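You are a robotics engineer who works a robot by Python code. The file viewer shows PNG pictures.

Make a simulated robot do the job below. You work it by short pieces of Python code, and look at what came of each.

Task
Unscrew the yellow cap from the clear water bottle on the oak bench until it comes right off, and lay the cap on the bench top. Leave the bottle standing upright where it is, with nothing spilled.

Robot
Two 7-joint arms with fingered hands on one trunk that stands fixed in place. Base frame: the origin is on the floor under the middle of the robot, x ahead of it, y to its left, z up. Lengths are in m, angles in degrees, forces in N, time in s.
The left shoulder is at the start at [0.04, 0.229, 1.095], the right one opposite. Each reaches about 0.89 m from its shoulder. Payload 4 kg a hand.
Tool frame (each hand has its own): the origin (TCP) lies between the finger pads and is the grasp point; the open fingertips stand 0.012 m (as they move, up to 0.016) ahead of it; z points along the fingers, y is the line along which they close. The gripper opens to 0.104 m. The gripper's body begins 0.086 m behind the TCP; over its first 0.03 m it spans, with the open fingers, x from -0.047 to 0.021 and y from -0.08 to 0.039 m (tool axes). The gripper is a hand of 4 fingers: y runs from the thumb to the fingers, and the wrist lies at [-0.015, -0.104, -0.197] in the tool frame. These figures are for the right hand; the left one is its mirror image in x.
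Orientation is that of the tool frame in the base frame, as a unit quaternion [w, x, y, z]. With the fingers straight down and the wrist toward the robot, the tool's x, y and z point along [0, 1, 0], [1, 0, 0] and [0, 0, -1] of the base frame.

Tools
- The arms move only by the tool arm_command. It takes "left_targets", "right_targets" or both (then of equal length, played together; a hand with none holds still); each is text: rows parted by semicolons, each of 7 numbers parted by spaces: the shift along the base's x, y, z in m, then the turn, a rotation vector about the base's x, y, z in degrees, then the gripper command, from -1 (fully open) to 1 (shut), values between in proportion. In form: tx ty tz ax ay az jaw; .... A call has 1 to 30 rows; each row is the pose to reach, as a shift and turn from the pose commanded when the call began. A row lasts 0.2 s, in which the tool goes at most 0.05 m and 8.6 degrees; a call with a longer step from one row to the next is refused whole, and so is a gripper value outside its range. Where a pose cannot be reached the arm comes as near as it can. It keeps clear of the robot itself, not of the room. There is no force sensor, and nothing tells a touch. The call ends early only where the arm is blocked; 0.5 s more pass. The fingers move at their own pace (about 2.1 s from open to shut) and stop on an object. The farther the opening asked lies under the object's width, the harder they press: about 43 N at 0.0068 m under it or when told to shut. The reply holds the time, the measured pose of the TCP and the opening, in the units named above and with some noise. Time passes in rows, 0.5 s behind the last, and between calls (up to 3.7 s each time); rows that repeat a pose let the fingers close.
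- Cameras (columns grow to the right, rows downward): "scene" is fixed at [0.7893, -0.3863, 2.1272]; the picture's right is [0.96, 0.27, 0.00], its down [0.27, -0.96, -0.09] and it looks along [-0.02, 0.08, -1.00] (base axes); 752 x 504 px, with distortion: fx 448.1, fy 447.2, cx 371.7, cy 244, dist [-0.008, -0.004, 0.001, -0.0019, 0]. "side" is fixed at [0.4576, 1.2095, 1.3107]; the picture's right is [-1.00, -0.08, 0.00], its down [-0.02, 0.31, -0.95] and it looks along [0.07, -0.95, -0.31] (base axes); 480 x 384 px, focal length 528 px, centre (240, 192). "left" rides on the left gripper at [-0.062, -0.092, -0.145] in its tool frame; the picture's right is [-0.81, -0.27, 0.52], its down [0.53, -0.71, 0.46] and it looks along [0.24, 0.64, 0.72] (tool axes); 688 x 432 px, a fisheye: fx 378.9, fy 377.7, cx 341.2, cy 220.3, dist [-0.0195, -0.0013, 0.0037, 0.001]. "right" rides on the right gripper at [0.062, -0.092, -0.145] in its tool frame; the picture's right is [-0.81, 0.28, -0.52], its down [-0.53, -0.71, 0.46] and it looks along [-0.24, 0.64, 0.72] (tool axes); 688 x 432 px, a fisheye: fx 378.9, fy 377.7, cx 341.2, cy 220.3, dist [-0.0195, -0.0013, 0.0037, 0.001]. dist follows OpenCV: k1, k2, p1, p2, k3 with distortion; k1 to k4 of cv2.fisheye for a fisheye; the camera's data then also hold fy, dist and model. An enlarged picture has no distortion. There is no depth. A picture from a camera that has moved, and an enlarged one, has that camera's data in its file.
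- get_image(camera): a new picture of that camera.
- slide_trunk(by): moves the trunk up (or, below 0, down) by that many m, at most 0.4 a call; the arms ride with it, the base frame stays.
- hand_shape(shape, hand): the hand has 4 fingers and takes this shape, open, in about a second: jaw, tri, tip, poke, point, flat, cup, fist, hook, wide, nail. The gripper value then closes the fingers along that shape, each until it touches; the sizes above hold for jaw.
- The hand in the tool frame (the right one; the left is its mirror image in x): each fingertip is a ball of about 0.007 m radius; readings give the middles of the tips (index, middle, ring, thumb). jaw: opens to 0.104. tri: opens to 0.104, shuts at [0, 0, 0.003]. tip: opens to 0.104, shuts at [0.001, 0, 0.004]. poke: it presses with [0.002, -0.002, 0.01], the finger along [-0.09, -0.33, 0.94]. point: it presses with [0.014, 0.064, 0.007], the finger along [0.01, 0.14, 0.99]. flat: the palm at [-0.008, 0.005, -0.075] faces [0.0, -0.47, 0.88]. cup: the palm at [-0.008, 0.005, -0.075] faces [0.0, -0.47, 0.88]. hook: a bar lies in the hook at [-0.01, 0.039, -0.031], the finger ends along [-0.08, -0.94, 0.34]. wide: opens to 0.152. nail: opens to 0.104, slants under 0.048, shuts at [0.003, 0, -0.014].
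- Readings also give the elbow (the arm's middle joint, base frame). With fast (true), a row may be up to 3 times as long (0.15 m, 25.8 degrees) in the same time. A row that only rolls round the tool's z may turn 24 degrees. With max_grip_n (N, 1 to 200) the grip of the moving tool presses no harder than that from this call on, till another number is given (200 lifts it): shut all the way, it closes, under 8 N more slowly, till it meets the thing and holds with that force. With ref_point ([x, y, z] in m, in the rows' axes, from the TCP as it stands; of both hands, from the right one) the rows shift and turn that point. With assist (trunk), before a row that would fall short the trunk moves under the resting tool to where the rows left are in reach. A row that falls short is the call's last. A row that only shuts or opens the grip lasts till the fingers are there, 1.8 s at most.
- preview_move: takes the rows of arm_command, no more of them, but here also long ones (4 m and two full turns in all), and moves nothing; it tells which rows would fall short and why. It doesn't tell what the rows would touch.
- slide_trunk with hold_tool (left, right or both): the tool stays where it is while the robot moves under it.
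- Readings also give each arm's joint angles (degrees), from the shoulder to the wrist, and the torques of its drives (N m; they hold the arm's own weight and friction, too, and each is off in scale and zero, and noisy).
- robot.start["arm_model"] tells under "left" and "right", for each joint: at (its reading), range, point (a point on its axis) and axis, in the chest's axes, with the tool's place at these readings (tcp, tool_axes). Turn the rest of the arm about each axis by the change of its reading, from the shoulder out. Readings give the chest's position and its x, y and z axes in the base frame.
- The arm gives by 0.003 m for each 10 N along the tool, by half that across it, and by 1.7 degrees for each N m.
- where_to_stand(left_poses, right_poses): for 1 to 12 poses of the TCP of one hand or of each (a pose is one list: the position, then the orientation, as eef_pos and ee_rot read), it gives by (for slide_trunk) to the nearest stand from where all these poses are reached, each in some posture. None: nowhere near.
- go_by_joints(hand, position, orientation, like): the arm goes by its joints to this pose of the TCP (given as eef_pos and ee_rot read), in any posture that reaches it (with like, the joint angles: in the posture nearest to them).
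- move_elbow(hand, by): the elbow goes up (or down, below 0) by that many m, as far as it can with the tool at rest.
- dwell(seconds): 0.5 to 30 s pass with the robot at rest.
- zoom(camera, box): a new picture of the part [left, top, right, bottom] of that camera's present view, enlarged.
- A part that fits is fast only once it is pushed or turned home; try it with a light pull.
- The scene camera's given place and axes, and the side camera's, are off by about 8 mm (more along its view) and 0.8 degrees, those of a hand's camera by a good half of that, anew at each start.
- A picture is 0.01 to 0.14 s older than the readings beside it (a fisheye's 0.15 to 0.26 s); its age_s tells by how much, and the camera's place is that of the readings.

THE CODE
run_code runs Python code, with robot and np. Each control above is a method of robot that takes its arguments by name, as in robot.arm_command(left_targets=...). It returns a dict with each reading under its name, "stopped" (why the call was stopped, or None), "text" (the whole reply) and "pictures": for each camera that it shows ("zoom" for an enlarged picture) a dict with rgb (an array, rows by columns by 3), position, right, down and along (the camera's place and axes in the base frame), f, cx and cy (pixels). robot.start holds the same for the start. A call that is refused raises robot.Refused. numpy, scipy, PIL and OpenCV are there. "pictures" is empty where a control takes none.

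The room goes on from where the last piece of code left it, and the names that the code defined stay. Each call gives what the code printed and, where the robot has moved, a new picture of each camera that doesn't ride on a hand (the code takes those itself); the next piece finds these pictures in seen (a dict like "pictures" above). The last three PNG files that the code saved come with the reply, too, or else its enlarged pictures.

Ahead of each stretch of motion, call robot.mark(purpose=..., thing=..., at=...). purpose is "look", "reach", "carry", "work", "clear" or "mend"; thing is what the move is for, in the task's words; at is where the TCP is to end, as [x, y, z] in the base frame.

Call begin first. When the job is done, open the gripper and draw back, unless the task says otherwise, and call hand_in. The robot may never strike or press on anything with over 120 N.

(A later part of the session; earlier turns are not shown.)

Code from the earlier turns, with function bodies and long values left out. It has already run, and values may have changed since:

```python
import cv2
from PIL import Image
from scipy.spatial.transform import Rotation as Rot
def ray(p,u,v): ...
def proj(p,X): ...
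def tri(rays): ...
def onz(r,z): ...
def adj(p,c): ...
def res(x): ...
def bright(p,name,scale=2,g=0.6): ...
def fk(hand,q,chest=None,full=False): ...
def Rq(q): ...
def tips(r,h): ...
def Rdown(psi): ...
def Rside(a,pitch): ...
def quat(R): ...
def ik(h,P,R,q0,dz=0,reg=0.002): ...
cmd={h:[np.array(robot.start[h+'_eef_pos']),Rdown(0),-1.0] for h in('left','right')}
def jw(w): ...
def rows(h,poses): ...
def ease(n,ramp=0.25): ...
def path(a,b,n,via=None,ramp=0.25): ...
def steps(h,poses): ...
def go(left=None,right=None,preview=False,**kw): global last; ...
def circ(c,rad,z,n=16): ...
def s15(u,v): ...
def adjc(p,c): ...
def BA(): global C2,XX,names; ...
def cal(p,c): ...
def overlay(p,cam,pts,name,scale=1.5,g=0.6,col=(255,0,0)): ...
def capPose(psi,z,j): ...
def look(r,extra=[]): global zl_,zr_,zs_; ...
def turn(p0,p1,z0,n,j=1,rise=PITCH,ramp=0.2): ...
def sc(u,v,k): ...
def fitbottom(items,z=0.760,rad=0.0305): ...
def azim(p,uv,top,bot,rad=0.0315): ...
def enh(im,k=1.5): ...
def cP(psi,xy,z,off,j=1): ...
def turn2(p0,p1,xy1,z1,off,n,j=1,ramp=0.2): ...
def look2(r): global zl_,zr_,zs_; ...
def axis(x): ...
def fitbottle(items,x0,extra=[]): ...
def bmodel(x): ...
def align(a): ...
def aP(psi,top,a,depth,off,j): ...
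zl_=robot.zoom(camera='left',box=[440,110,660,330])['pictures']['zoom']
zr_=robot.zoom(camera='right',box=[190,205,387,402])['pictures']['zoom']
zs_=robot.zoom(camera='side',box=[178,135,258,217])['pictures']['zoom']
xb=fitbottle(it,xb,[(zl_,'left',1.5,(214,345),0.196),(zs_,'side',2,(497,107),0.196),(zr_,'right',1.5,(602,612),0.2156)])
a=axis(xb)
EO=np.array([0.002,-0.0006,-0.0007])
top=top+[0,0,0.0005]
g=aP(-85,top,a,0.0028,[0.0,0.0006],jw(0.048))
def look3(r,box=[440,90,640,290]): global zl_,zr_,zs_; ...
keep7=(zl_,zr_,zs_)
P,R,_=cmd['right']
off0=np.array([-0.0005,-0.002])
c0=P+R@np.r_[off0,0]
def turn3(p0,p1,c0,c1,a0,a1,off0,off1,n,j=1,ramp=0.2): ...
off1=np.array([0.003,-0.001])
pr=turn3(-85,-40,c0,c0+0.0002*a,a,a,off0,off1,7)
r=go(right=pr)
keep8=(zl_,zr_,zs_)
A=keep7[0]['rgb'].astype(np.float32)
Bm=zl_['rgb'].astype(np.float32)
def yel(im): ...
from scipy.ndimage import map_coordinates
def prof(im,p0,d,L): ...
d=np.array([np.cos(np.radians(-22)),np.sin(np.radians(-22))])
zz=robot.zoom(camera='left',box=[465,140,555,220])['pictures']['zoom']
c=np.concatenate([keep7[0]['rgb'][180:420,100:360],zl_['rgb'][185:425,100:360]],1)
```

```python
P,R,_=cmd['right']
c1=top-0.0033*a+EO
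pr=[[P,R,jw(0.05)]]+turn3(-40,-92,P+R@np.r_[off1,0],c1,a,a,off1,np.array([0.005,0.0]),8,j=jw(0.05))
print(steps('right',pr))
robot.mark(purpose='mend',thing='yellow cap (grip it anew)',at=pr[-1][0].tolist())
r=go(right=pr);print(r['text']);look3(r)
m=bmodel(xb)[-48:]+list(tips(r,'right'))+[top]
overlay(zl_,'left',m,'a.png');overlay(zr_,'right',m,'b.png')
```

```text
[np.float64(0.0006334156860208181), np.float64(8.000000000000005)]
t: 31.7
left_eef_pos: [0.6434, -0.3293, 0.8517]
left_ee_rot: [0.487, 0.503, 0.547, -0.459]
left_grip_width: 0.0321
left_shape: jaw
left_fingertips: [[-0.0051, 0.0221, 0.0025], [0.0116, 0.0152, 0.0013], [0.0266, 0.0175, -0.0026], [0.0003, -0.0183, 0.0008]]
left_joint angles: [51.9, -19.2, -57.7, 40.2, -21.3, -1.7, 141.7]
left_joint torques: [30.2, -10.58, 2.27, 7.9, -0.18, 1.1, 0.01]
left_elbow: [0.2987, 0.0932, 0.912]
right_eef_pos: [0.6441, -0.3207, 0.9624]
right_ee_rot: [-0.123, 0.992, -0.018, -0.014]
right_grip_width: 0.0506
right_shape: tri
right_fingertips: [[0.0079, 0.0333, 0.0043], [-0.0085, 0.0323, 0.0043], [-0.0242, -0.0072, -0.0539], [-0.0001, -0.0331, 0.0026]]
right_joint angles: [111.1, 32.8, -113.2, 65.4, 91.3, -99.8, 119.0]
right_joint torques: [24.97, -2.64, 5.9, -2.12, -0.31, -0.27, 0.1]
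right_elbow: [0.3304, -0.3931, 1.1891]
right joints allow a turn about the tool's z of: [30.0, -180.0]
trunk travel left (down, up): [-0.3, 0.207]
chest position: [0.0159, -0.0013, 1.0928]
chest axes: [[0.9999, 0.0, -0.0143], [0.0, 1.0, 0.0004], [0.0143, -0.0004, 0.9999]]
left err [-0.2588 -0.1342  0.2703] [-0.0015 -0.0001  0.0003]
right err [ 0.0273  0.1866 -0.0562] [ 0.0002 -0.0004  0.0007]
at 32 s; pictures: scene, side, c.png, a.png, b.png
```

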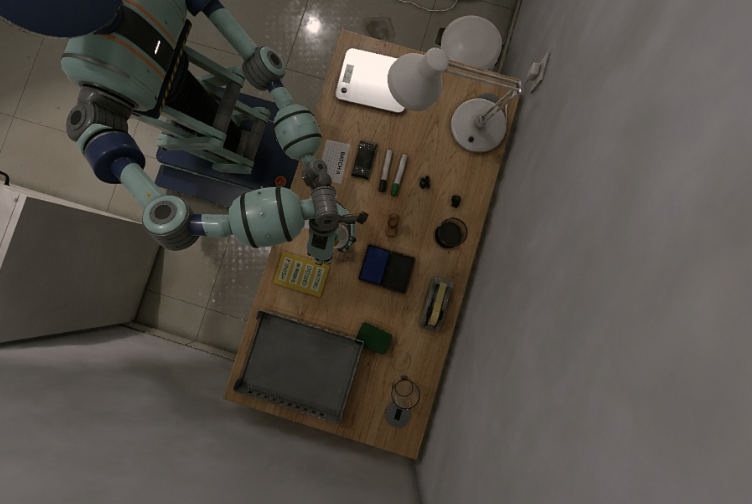

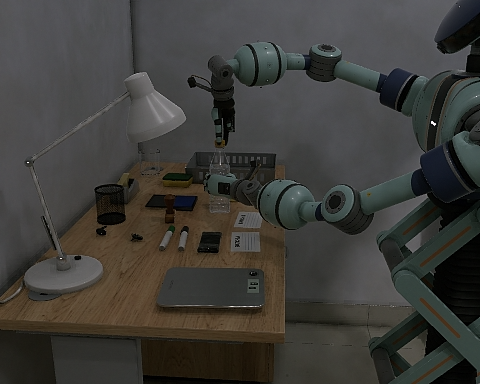

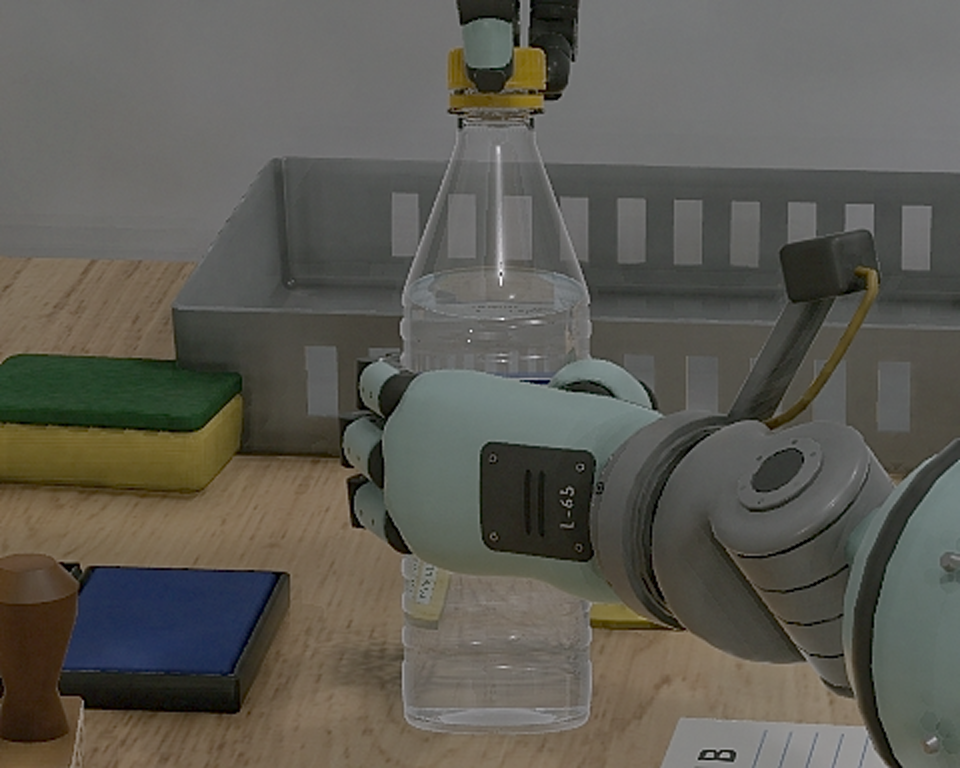

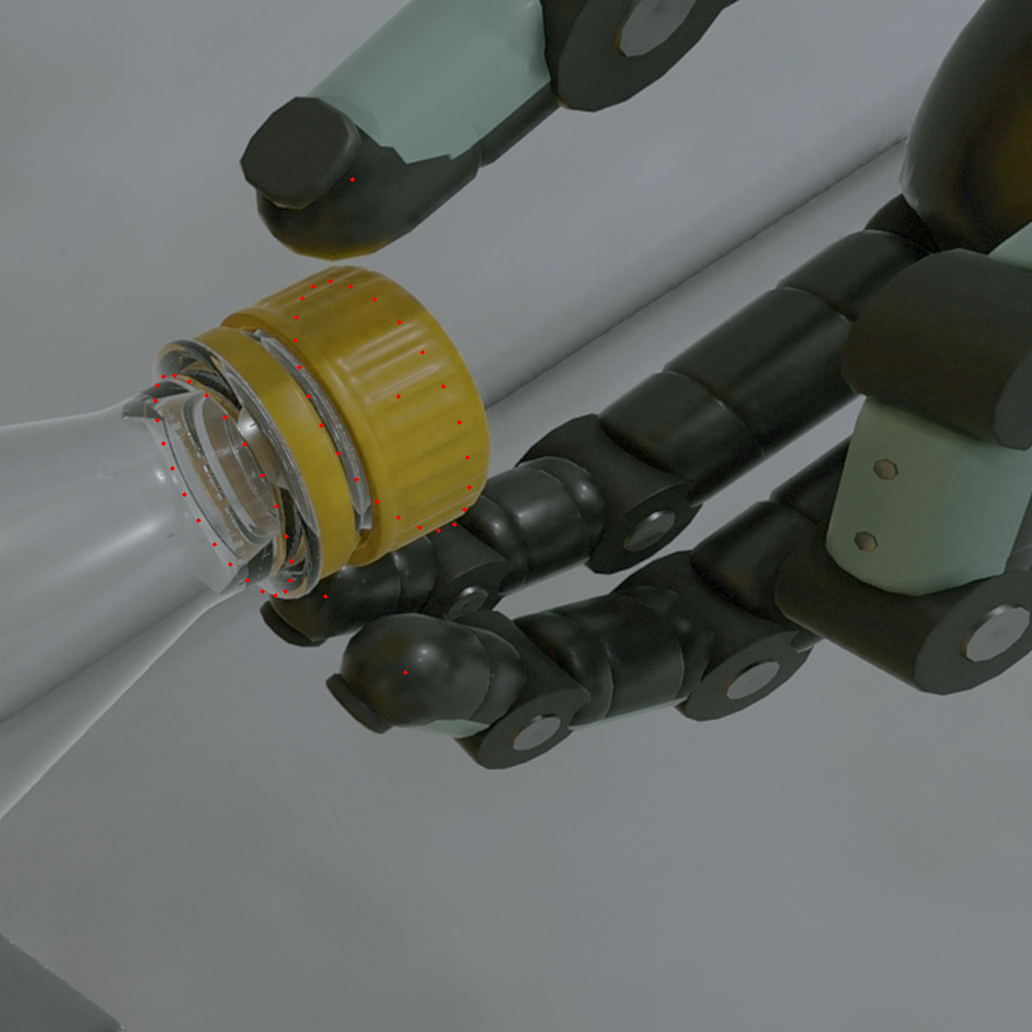

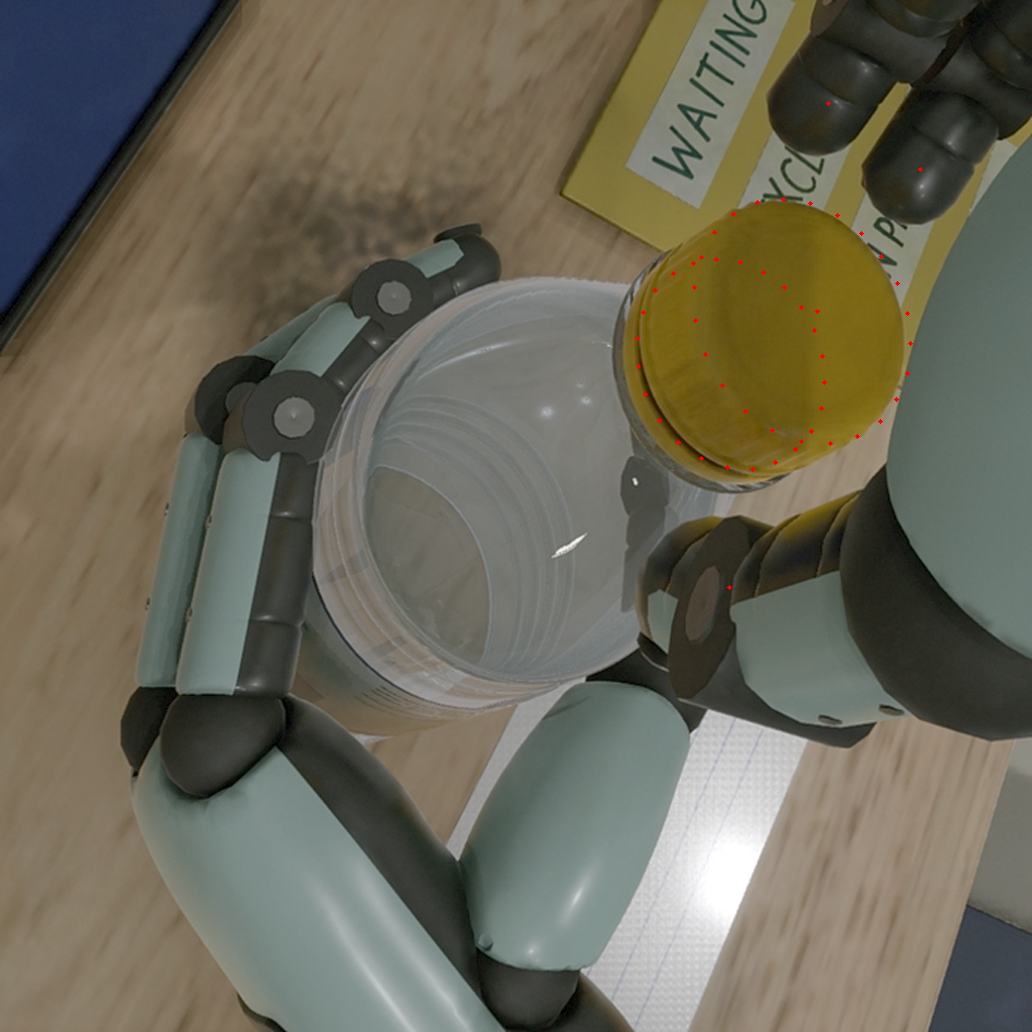

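```python
P,R,_=cmd['right']
P1=P-0.002*R[:,0]
pr=[[P1,R,jw(0.042)],[P1,R,1]]
robot.mark(purpose='reach',thing='yellow cap',at=P1.tolist())
r=go(right=pr,max_grip_n=200);print(r['text']);look3(r)
r9=r;keep9=(zl_,zr_,zs_)
```

```text
t: 33.5
left_eef_pos: [0.6436, -0.3292, 0.8522]
left_ee_rot: [0.487, 0.502, 0.546, -0.461]
left_grip_width: 0.0321
left_shape: jaw
left_fingertips: [[-0.0039, 0.0216, 0.003], [0.0116, 0.0152, 0.0013], [0.0266, 0.0175, -0.0026], [0.0003, -0.0183, 0.0008]]
left_joint angles: [51.9, -19.2, -57.8, 40.2, -21.2, -1.7, 141.8]
left_joint torques: [29.36, -10.78, 2.02, 6.78, -0.13, 1.13, -0.1]
left_elbow: [0.3002, 0.0925, 0.9132]
right_eef_pos: [0.6402, -0.3195, 0.9625]
right_ee_rot: [-0.122, 0.992, -0.016, -0.014]
right_grip_width: 0.025
right_shape: tri
right_fingertips: [[0.0093, 0.019, 0.0046], [-0.0087, 0.0128, 0.0015], [-0.0257, -0.0072, -0.0566], [0.0005, -0.0205, 0.0021]]
right_joint angles: [111.2, 33.0, -113.1, 66.1, 91.3, -99.8, 119.3]
right_joint torques: [24.67, -3.03, 6.04, -2.5, -0.37, -0.14, 0.2]
right_elbow: [0.3282, -0.3915, 1.1945]
right joints allow a turn about the tool's z of: [30.0, -180.0]
trunk travel left (down, up): [-0.3, 0.207]
chest position: [0.0159, -0.0011, 1.0928]
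chest axes: [[0.9999, 0.0, -0.0143], [0.0, 1.0, 0.0002], [0.0143, -0.0002, 0.9999]]
left err [-0.4925 -0.0213  0.1642] [-0.0013 -0.      0.0008]
right err [-0.0835  0.1605  0.1727] [-0.0017  0.0008  0.0007]
at 34 s; pictures: scene, side, a.png, b.png, c.png
```

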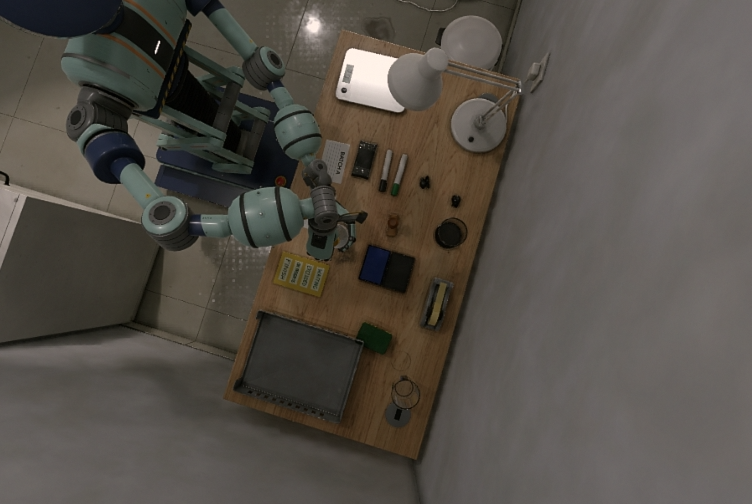

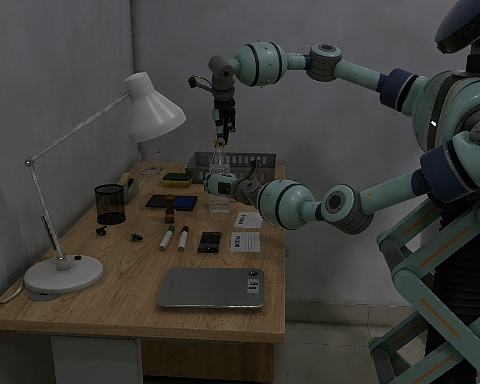

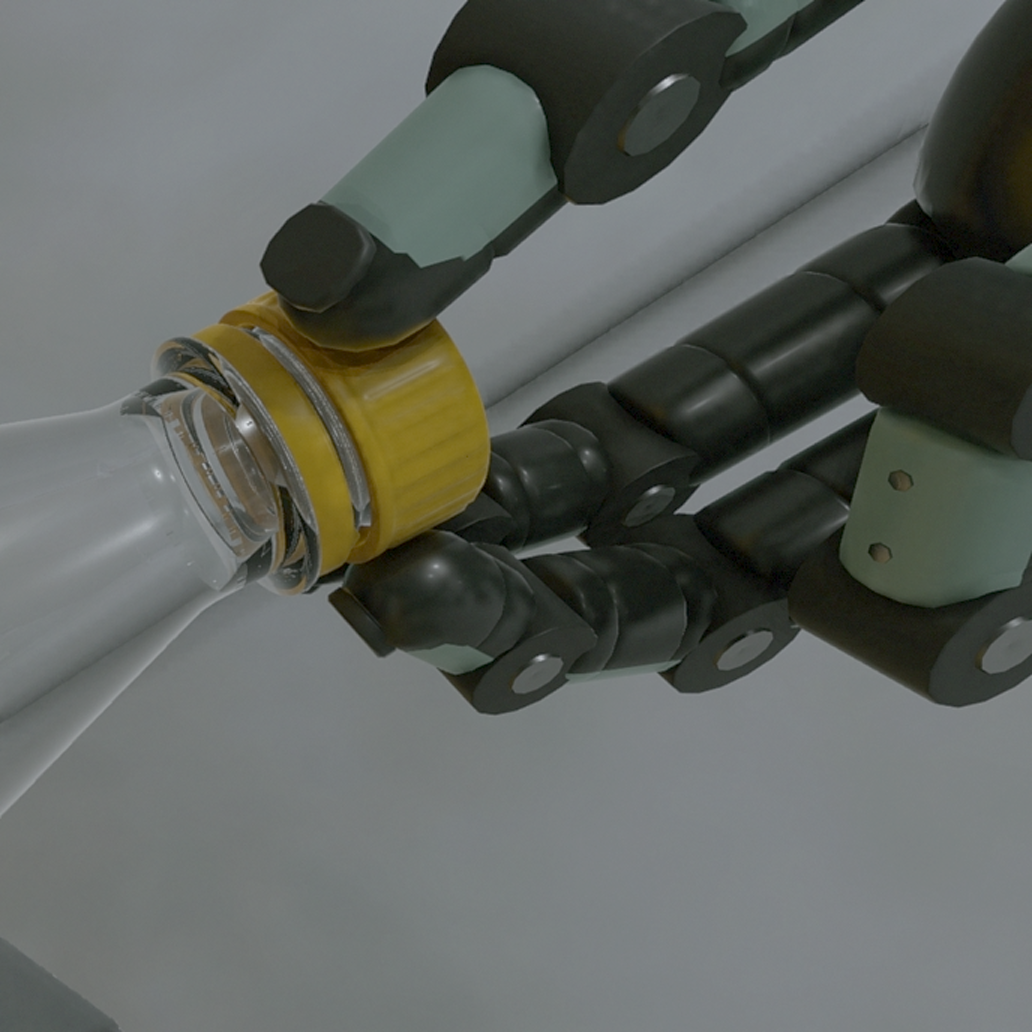

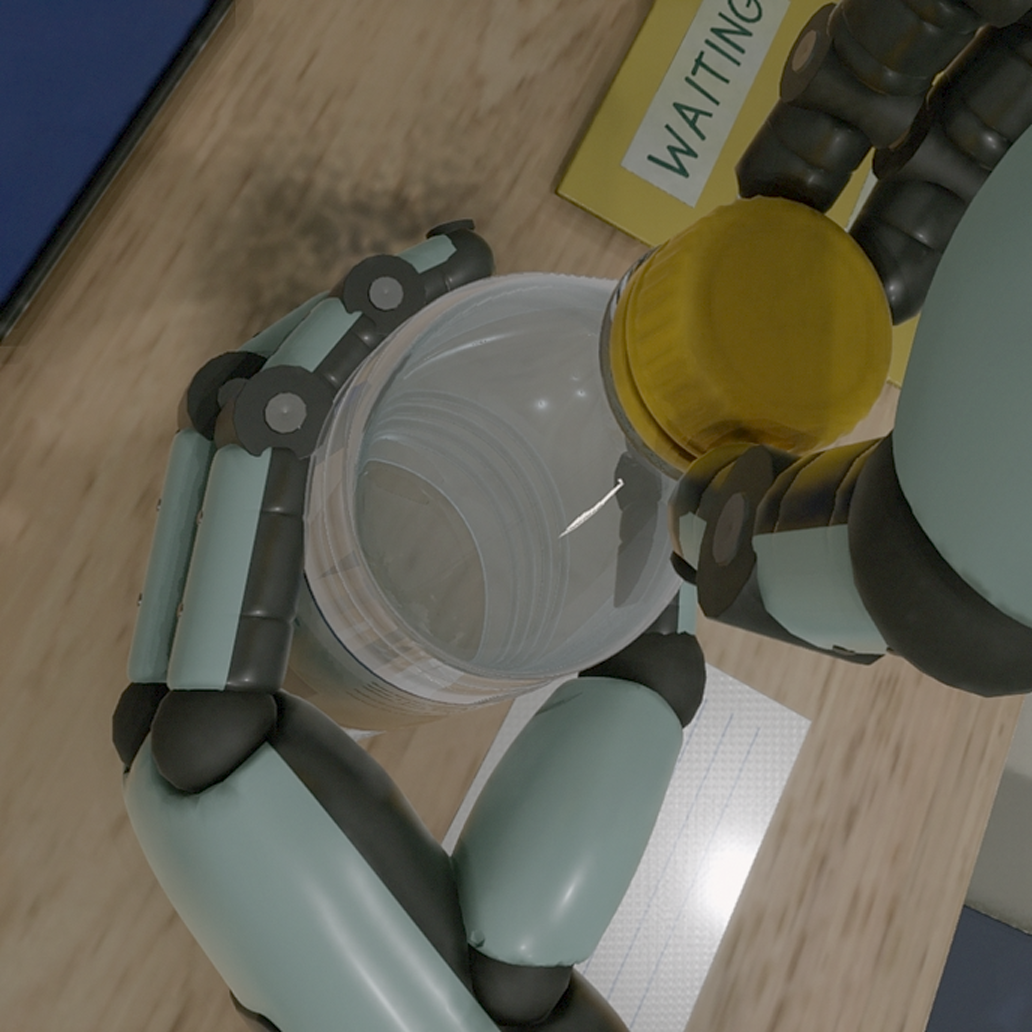

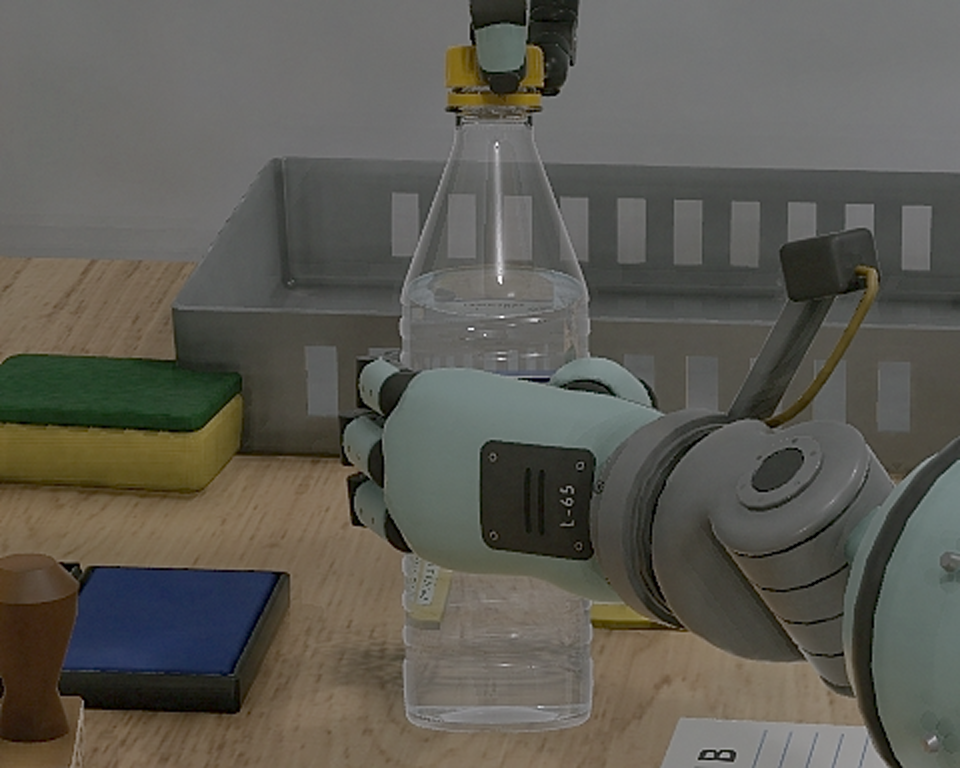

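```python
P,R,_=cmd['right'];offa=np.array([0.0055,-0.001]);offb=np.array([0.0095,0.0]);cc=P+R@np.r_[offa,0]
pr=[]
for s in ease(8,0.25):
    psi=-92+40*s;o=offa+(offb-offa)*min(1,40*s/20)
    R=align(a)@Rdown(psi);pr.append([cc-R@np.r_[o,0],R,1])
print(steps('right',pr))
robot.mark(purpose='work',thing='yellow cap',at=pr[-1][0].tolist())
r=go(right=pr);print(r['text']);look3(r)
def gaps(p,pts=((185,290),(185,305),(185,320))):
    im=p['rgb'].astype(np.float32)
    for p0 in pts:
        t,v=prof(im,(p0[0]-15,p0[1]+6),d,215);i=np.where(np.diff((v>25).astype(int))!=0)[0];print(np.round(t[i],1),np.round(np.diff(t[i]),1))
gaps(keep9[0]);gaps(zl_)
```

```text
[np.float64(0.0014841884167689655), np.float64(6.666666666666669)]
t: 35.6
left_eef_pos: [0.6439, -0.3261, 0.8507]
left_ee_rot: [0.488, 0.499, 0.546, -0.464]
left_grip_width: 0.0325
left_shape: jaw
left_fingertips: [[-0.0058, 0.0219, 0.0025], [0.0108, 0.0147, 0.0], [0.0269, 0.0183, -0.0009], [-0.0002, -0.0158, 0.0015]]
left_joint angles: [51.4, -19.3, -56.7, 39.9, -21.5, -1.0, 141.4]
left_joint torques: [31.52, -13.79, 1.72, 8.87, -0.48, 2.05, -0.22]
left_elbow: [0.2987, 0.0927, 0.9107]
right_eef_pos: [0.6389, -0.3261, 0.9633]
right_ee_rot: [-0.117, 0.939, 0.322, 0.029]
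right_grip_width: 0.0004
right_shape: tri
right_fingertips: [[0.008, 0.0132, 0.0047], [-0.0092, -0.0013, 0.0004], [-0.025, -0.0069, -0.0559], [0.0019, 0.0036, 0.0005]]
right_joint angles: [113.5, 47.4, -111.1, 86.4, 79.9, -80.0, 93.3]
right_joint torques: [20.56, -7.4, 7.49, -1.36, -0.14, 1.29, 0.24]
right_elbow: [0.2776, -0.4644, 1.187]
right joints allow a turn about the tool's z of: [70.0, -140.0]
trunk travel left (down, up): [-0.3, 0.207]
chest position: [0.0153, -0.0005, 1.0949]
chest axes: [[0.9999, 0.0, -0.0141], [0.0, 1.0, 0.0002], [0.0141, -0.0002, 0.9999]]
left err [-0.9046  0.2474  0.2386] [-0.001   0.0031 -0.0007]
right err [-0.3397  0.0598 -0.1336] [-0.001  -0.0009  0.0027]
[ 18.   46.2  59.2 150. ] [28.2 13.  90.8]
[ 25.   53.5  66.2 156.8] [28.5 12.8 90.5]
[ 31.2  59.5  72.  162.2] [28.2 12.5 90.2]
[  2.8   6.8  26.2  56.8  69.2 164.2] [ 4.  19.5 30.5 12.5 95. ]
[  6.   10.   32.   61.   73.8 164.5] [ 4.  22.  29.  12.8 90.8]
[  8.   12.2  35.8  68.2  73.2 160.5] [ 4.2 23.5 32.5  5.  87.2]
at 36 s; pictures: scene, side, a.png, b.png, c.png
```

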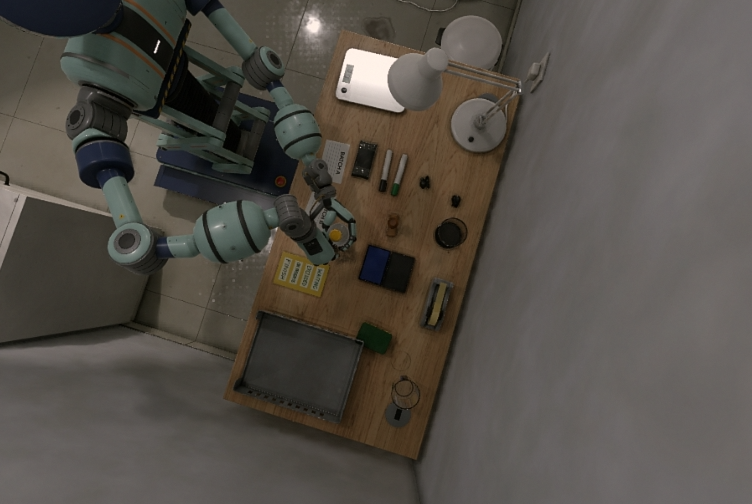

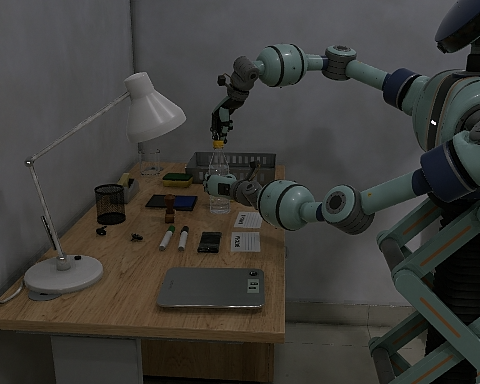

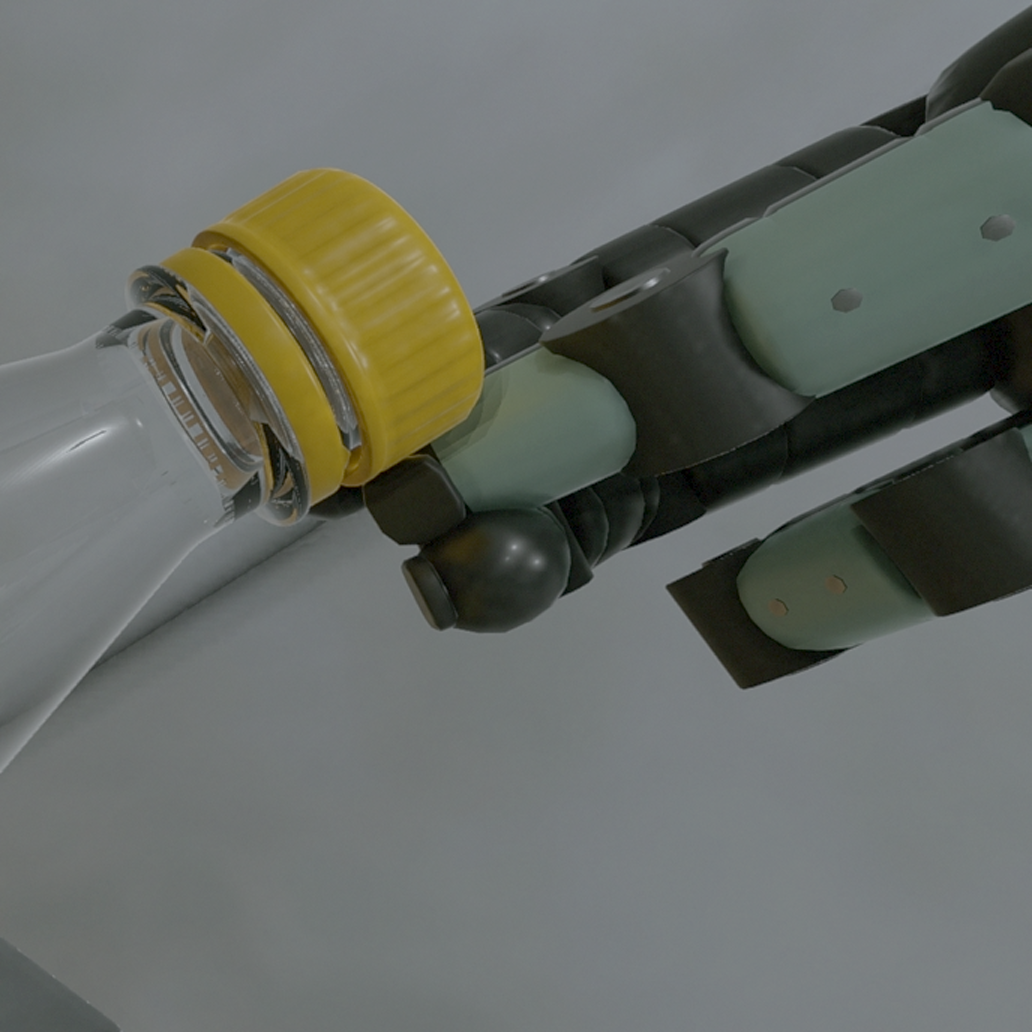

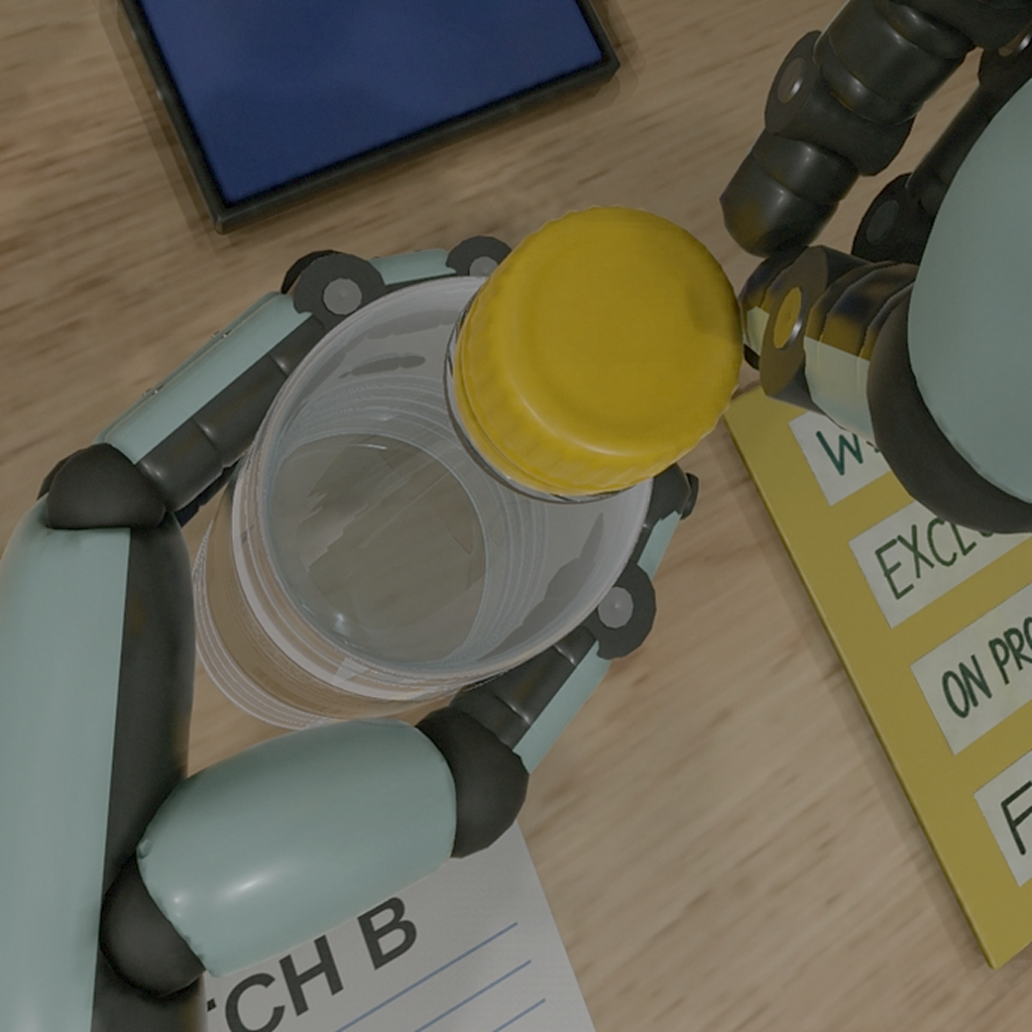

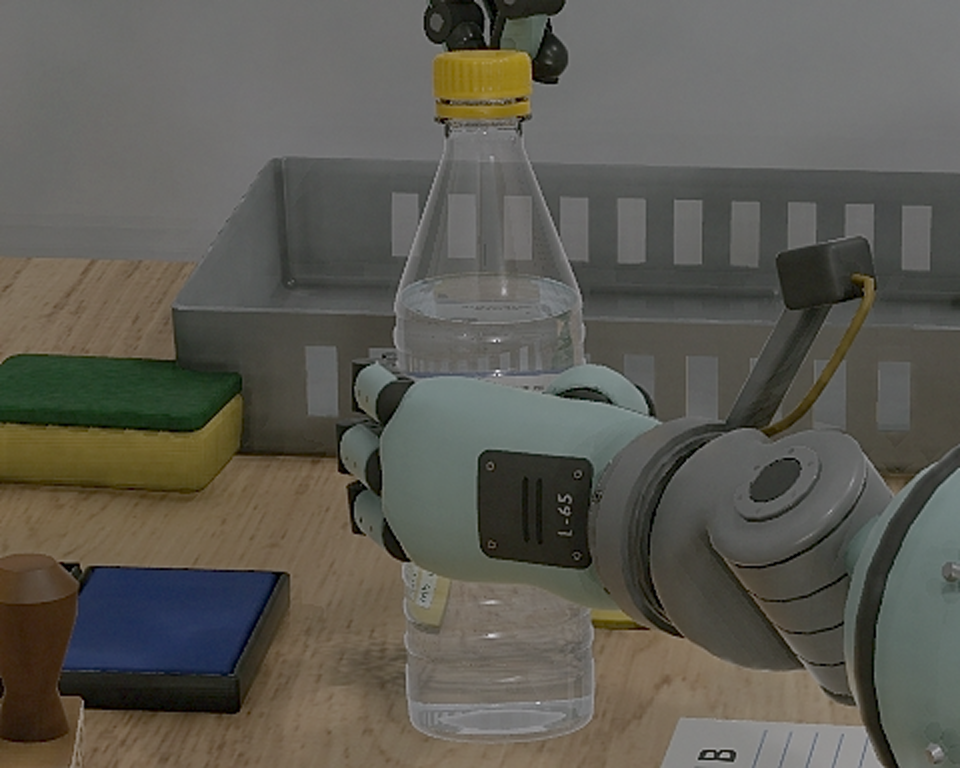

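```python
r10=r;keep10=(zl_,zr_,zs_)
import os;print(sorted(os.listdir('.'))[-12:])
zhi=robot.zoom(camera='left',box=[470,115,570,215])['pictures']['zoom']
def crop(p,box,S=680):
    x0,y0,x1,y1=box;return cv2.resize(p['rgb'][y0:y1,x0:x1],(S,S),interpolation=cv2.INTER_CUBIC)
def enh2(im):
    g=im.astype(np.float32)[...,:2].mean(2);b=cv2.GaussianBlur(g,(0,0),30);d=(cv2.GaussianBlur(g,(0,0),2)-b)/(b+5)
    return np.clip(128+d*900,0,255).astype(np.uint8)
ims=[crop(keep7[0],(160,190,360,390)),crop(keep8[0],(160,195,360,395)),crop(keep9[0],(148,185,348,385)),crop(keep10[0],(135,115,335,315))]
Image.fromarray(np.concatenate([np.concatenate([enh2(ims[0]),enh2(ims[1])],1),np.concatenate([enh2(ims[2]),enh2(ims[3])],1)],0)).save('a.png')
bright(zhi,'b.png',1.5)
```

```text
['.new', '.shown', 'a.png', 'b.png', 'bottle_side.png', 'c.png', 'cap_side.png', 'left.png', 'now.json', 'pics', 'printed.txt', 'right.png']
at 36 s; pictures: a.png, b.png
```

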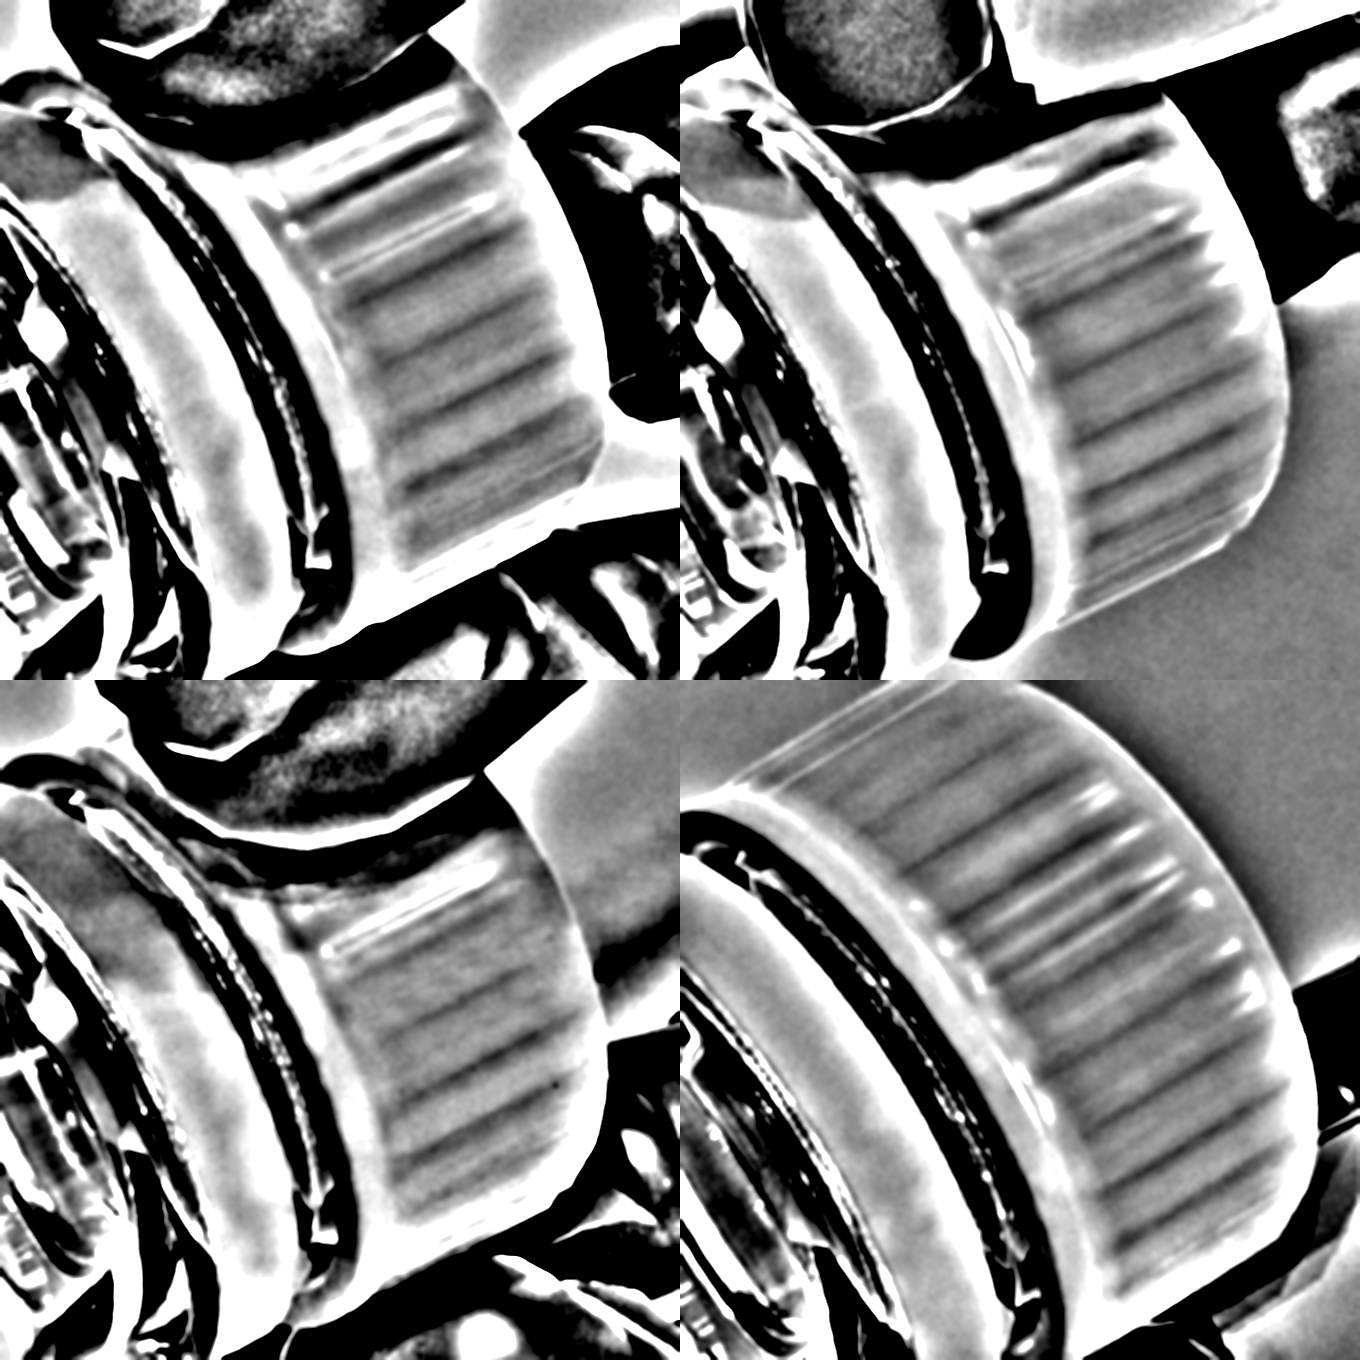

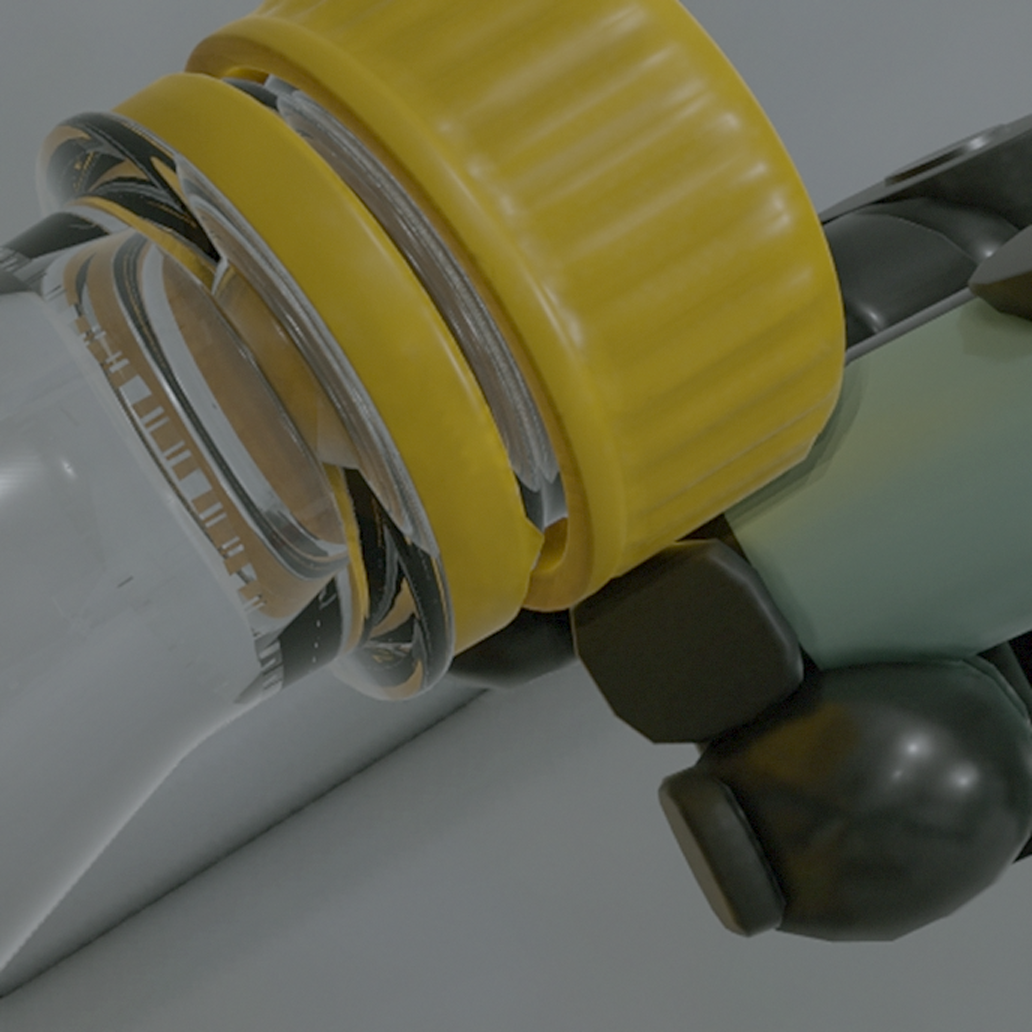

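```python
P,R,_=cmd['right']
a2=np.array([0.03,-0.19,1.]);a2/=np.linalg.norm(a2)
hov=aP(-83,np.array([0.648,-0.316,0.966]),a2,-0.027,[0.001,0.0],1)
up=[[P-0.002*R[:,0]+0.008*a,R,1],[P-0.003*R[:,0]+0.02*a,R,1]]
pr=up+path(up[-1],hov,5,via=up[-1][0]+0.009*a,ramp=0.2)
for i,p in enumerate(pr[2:]):p[2]=jw(0.01*(i+1))
print(steps('right',pr))
robot.mark(purpose='mend',thing='yellow cap (grip it anew)',at=hov[0].tolist())
r=go(right=pr)
r=robot.hand_shape(shape='tip',hand='right');print(r['text'])
look3(r,[440,60,660,280])
```

```text
[np.float64(0.01204159457879244), np.float64(7.820049330119212)]
t: 38.6
left_eef_pos: [0.6439, -0.3277, 0.8526]
left_ee_rot: [0.488, 0.503, 0.545, -0.461]
left_grip_width: 0.0325
left_shape: jaw
left_fingertips: [[-0.0062, 0.0229, 0.0014], [0.0108, 0.0147, 0.0], [0.0264, 0.0174, -0.0013], [-0.0004, -0.0167, 0.0011]]
left_joint angles: [51.5, -19.7, -56.7, 39.3, -21.8, -0.9, 141.1]
left_joint torques: [29.35, -11.09, 1.69, 7.6, -0.27, 1.21, -0.03]
left_elbow: [0.2966, 0.089, 0.9192]
right_eef_pos: [0.6489, -0.3211, 0.991]
right_ee_rot: [-0.094, 0.994, 0.061, -0.012]
right_grip_width: 0.0959
right_shape: tip
right_fingertips: [[-0.0003, 0.0575, 0.0028], [-0.0094, -0.0039, -0.0455], [-0.025, -0.0069, -0.0559], [-0.0003, -0.059, 0.0018]]
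right_joint angles: [113.3, 32.8, -112.4, 66.9, 87.1, -99.4, 111.2]
right_joint torques: [24.33, -3.43, 6.01, -2.92, -0.32, -0.25, 0.15]
right_elbow: [0.3244, -0.3925, 1.208]
trunk travel left (down, up): [-0.3, 0.207]
chest position: [0.0148, -0.0002, 1.0969]
chest axes: [[0.9999, 0.0, -0.0142], [0.0, 1.0, 0.0003], [0.0142, -0.0003, 0.9999]]
left err [-0.5472 -0.1921  0.0963] [-0.001   0.0015  0.0012]
right err [-0.0745  0.3301  0.0557] [-0.0009  0.0007 -0.0008]
at 40 s; pictures: scene, side, a.png, b.png, c.png
```

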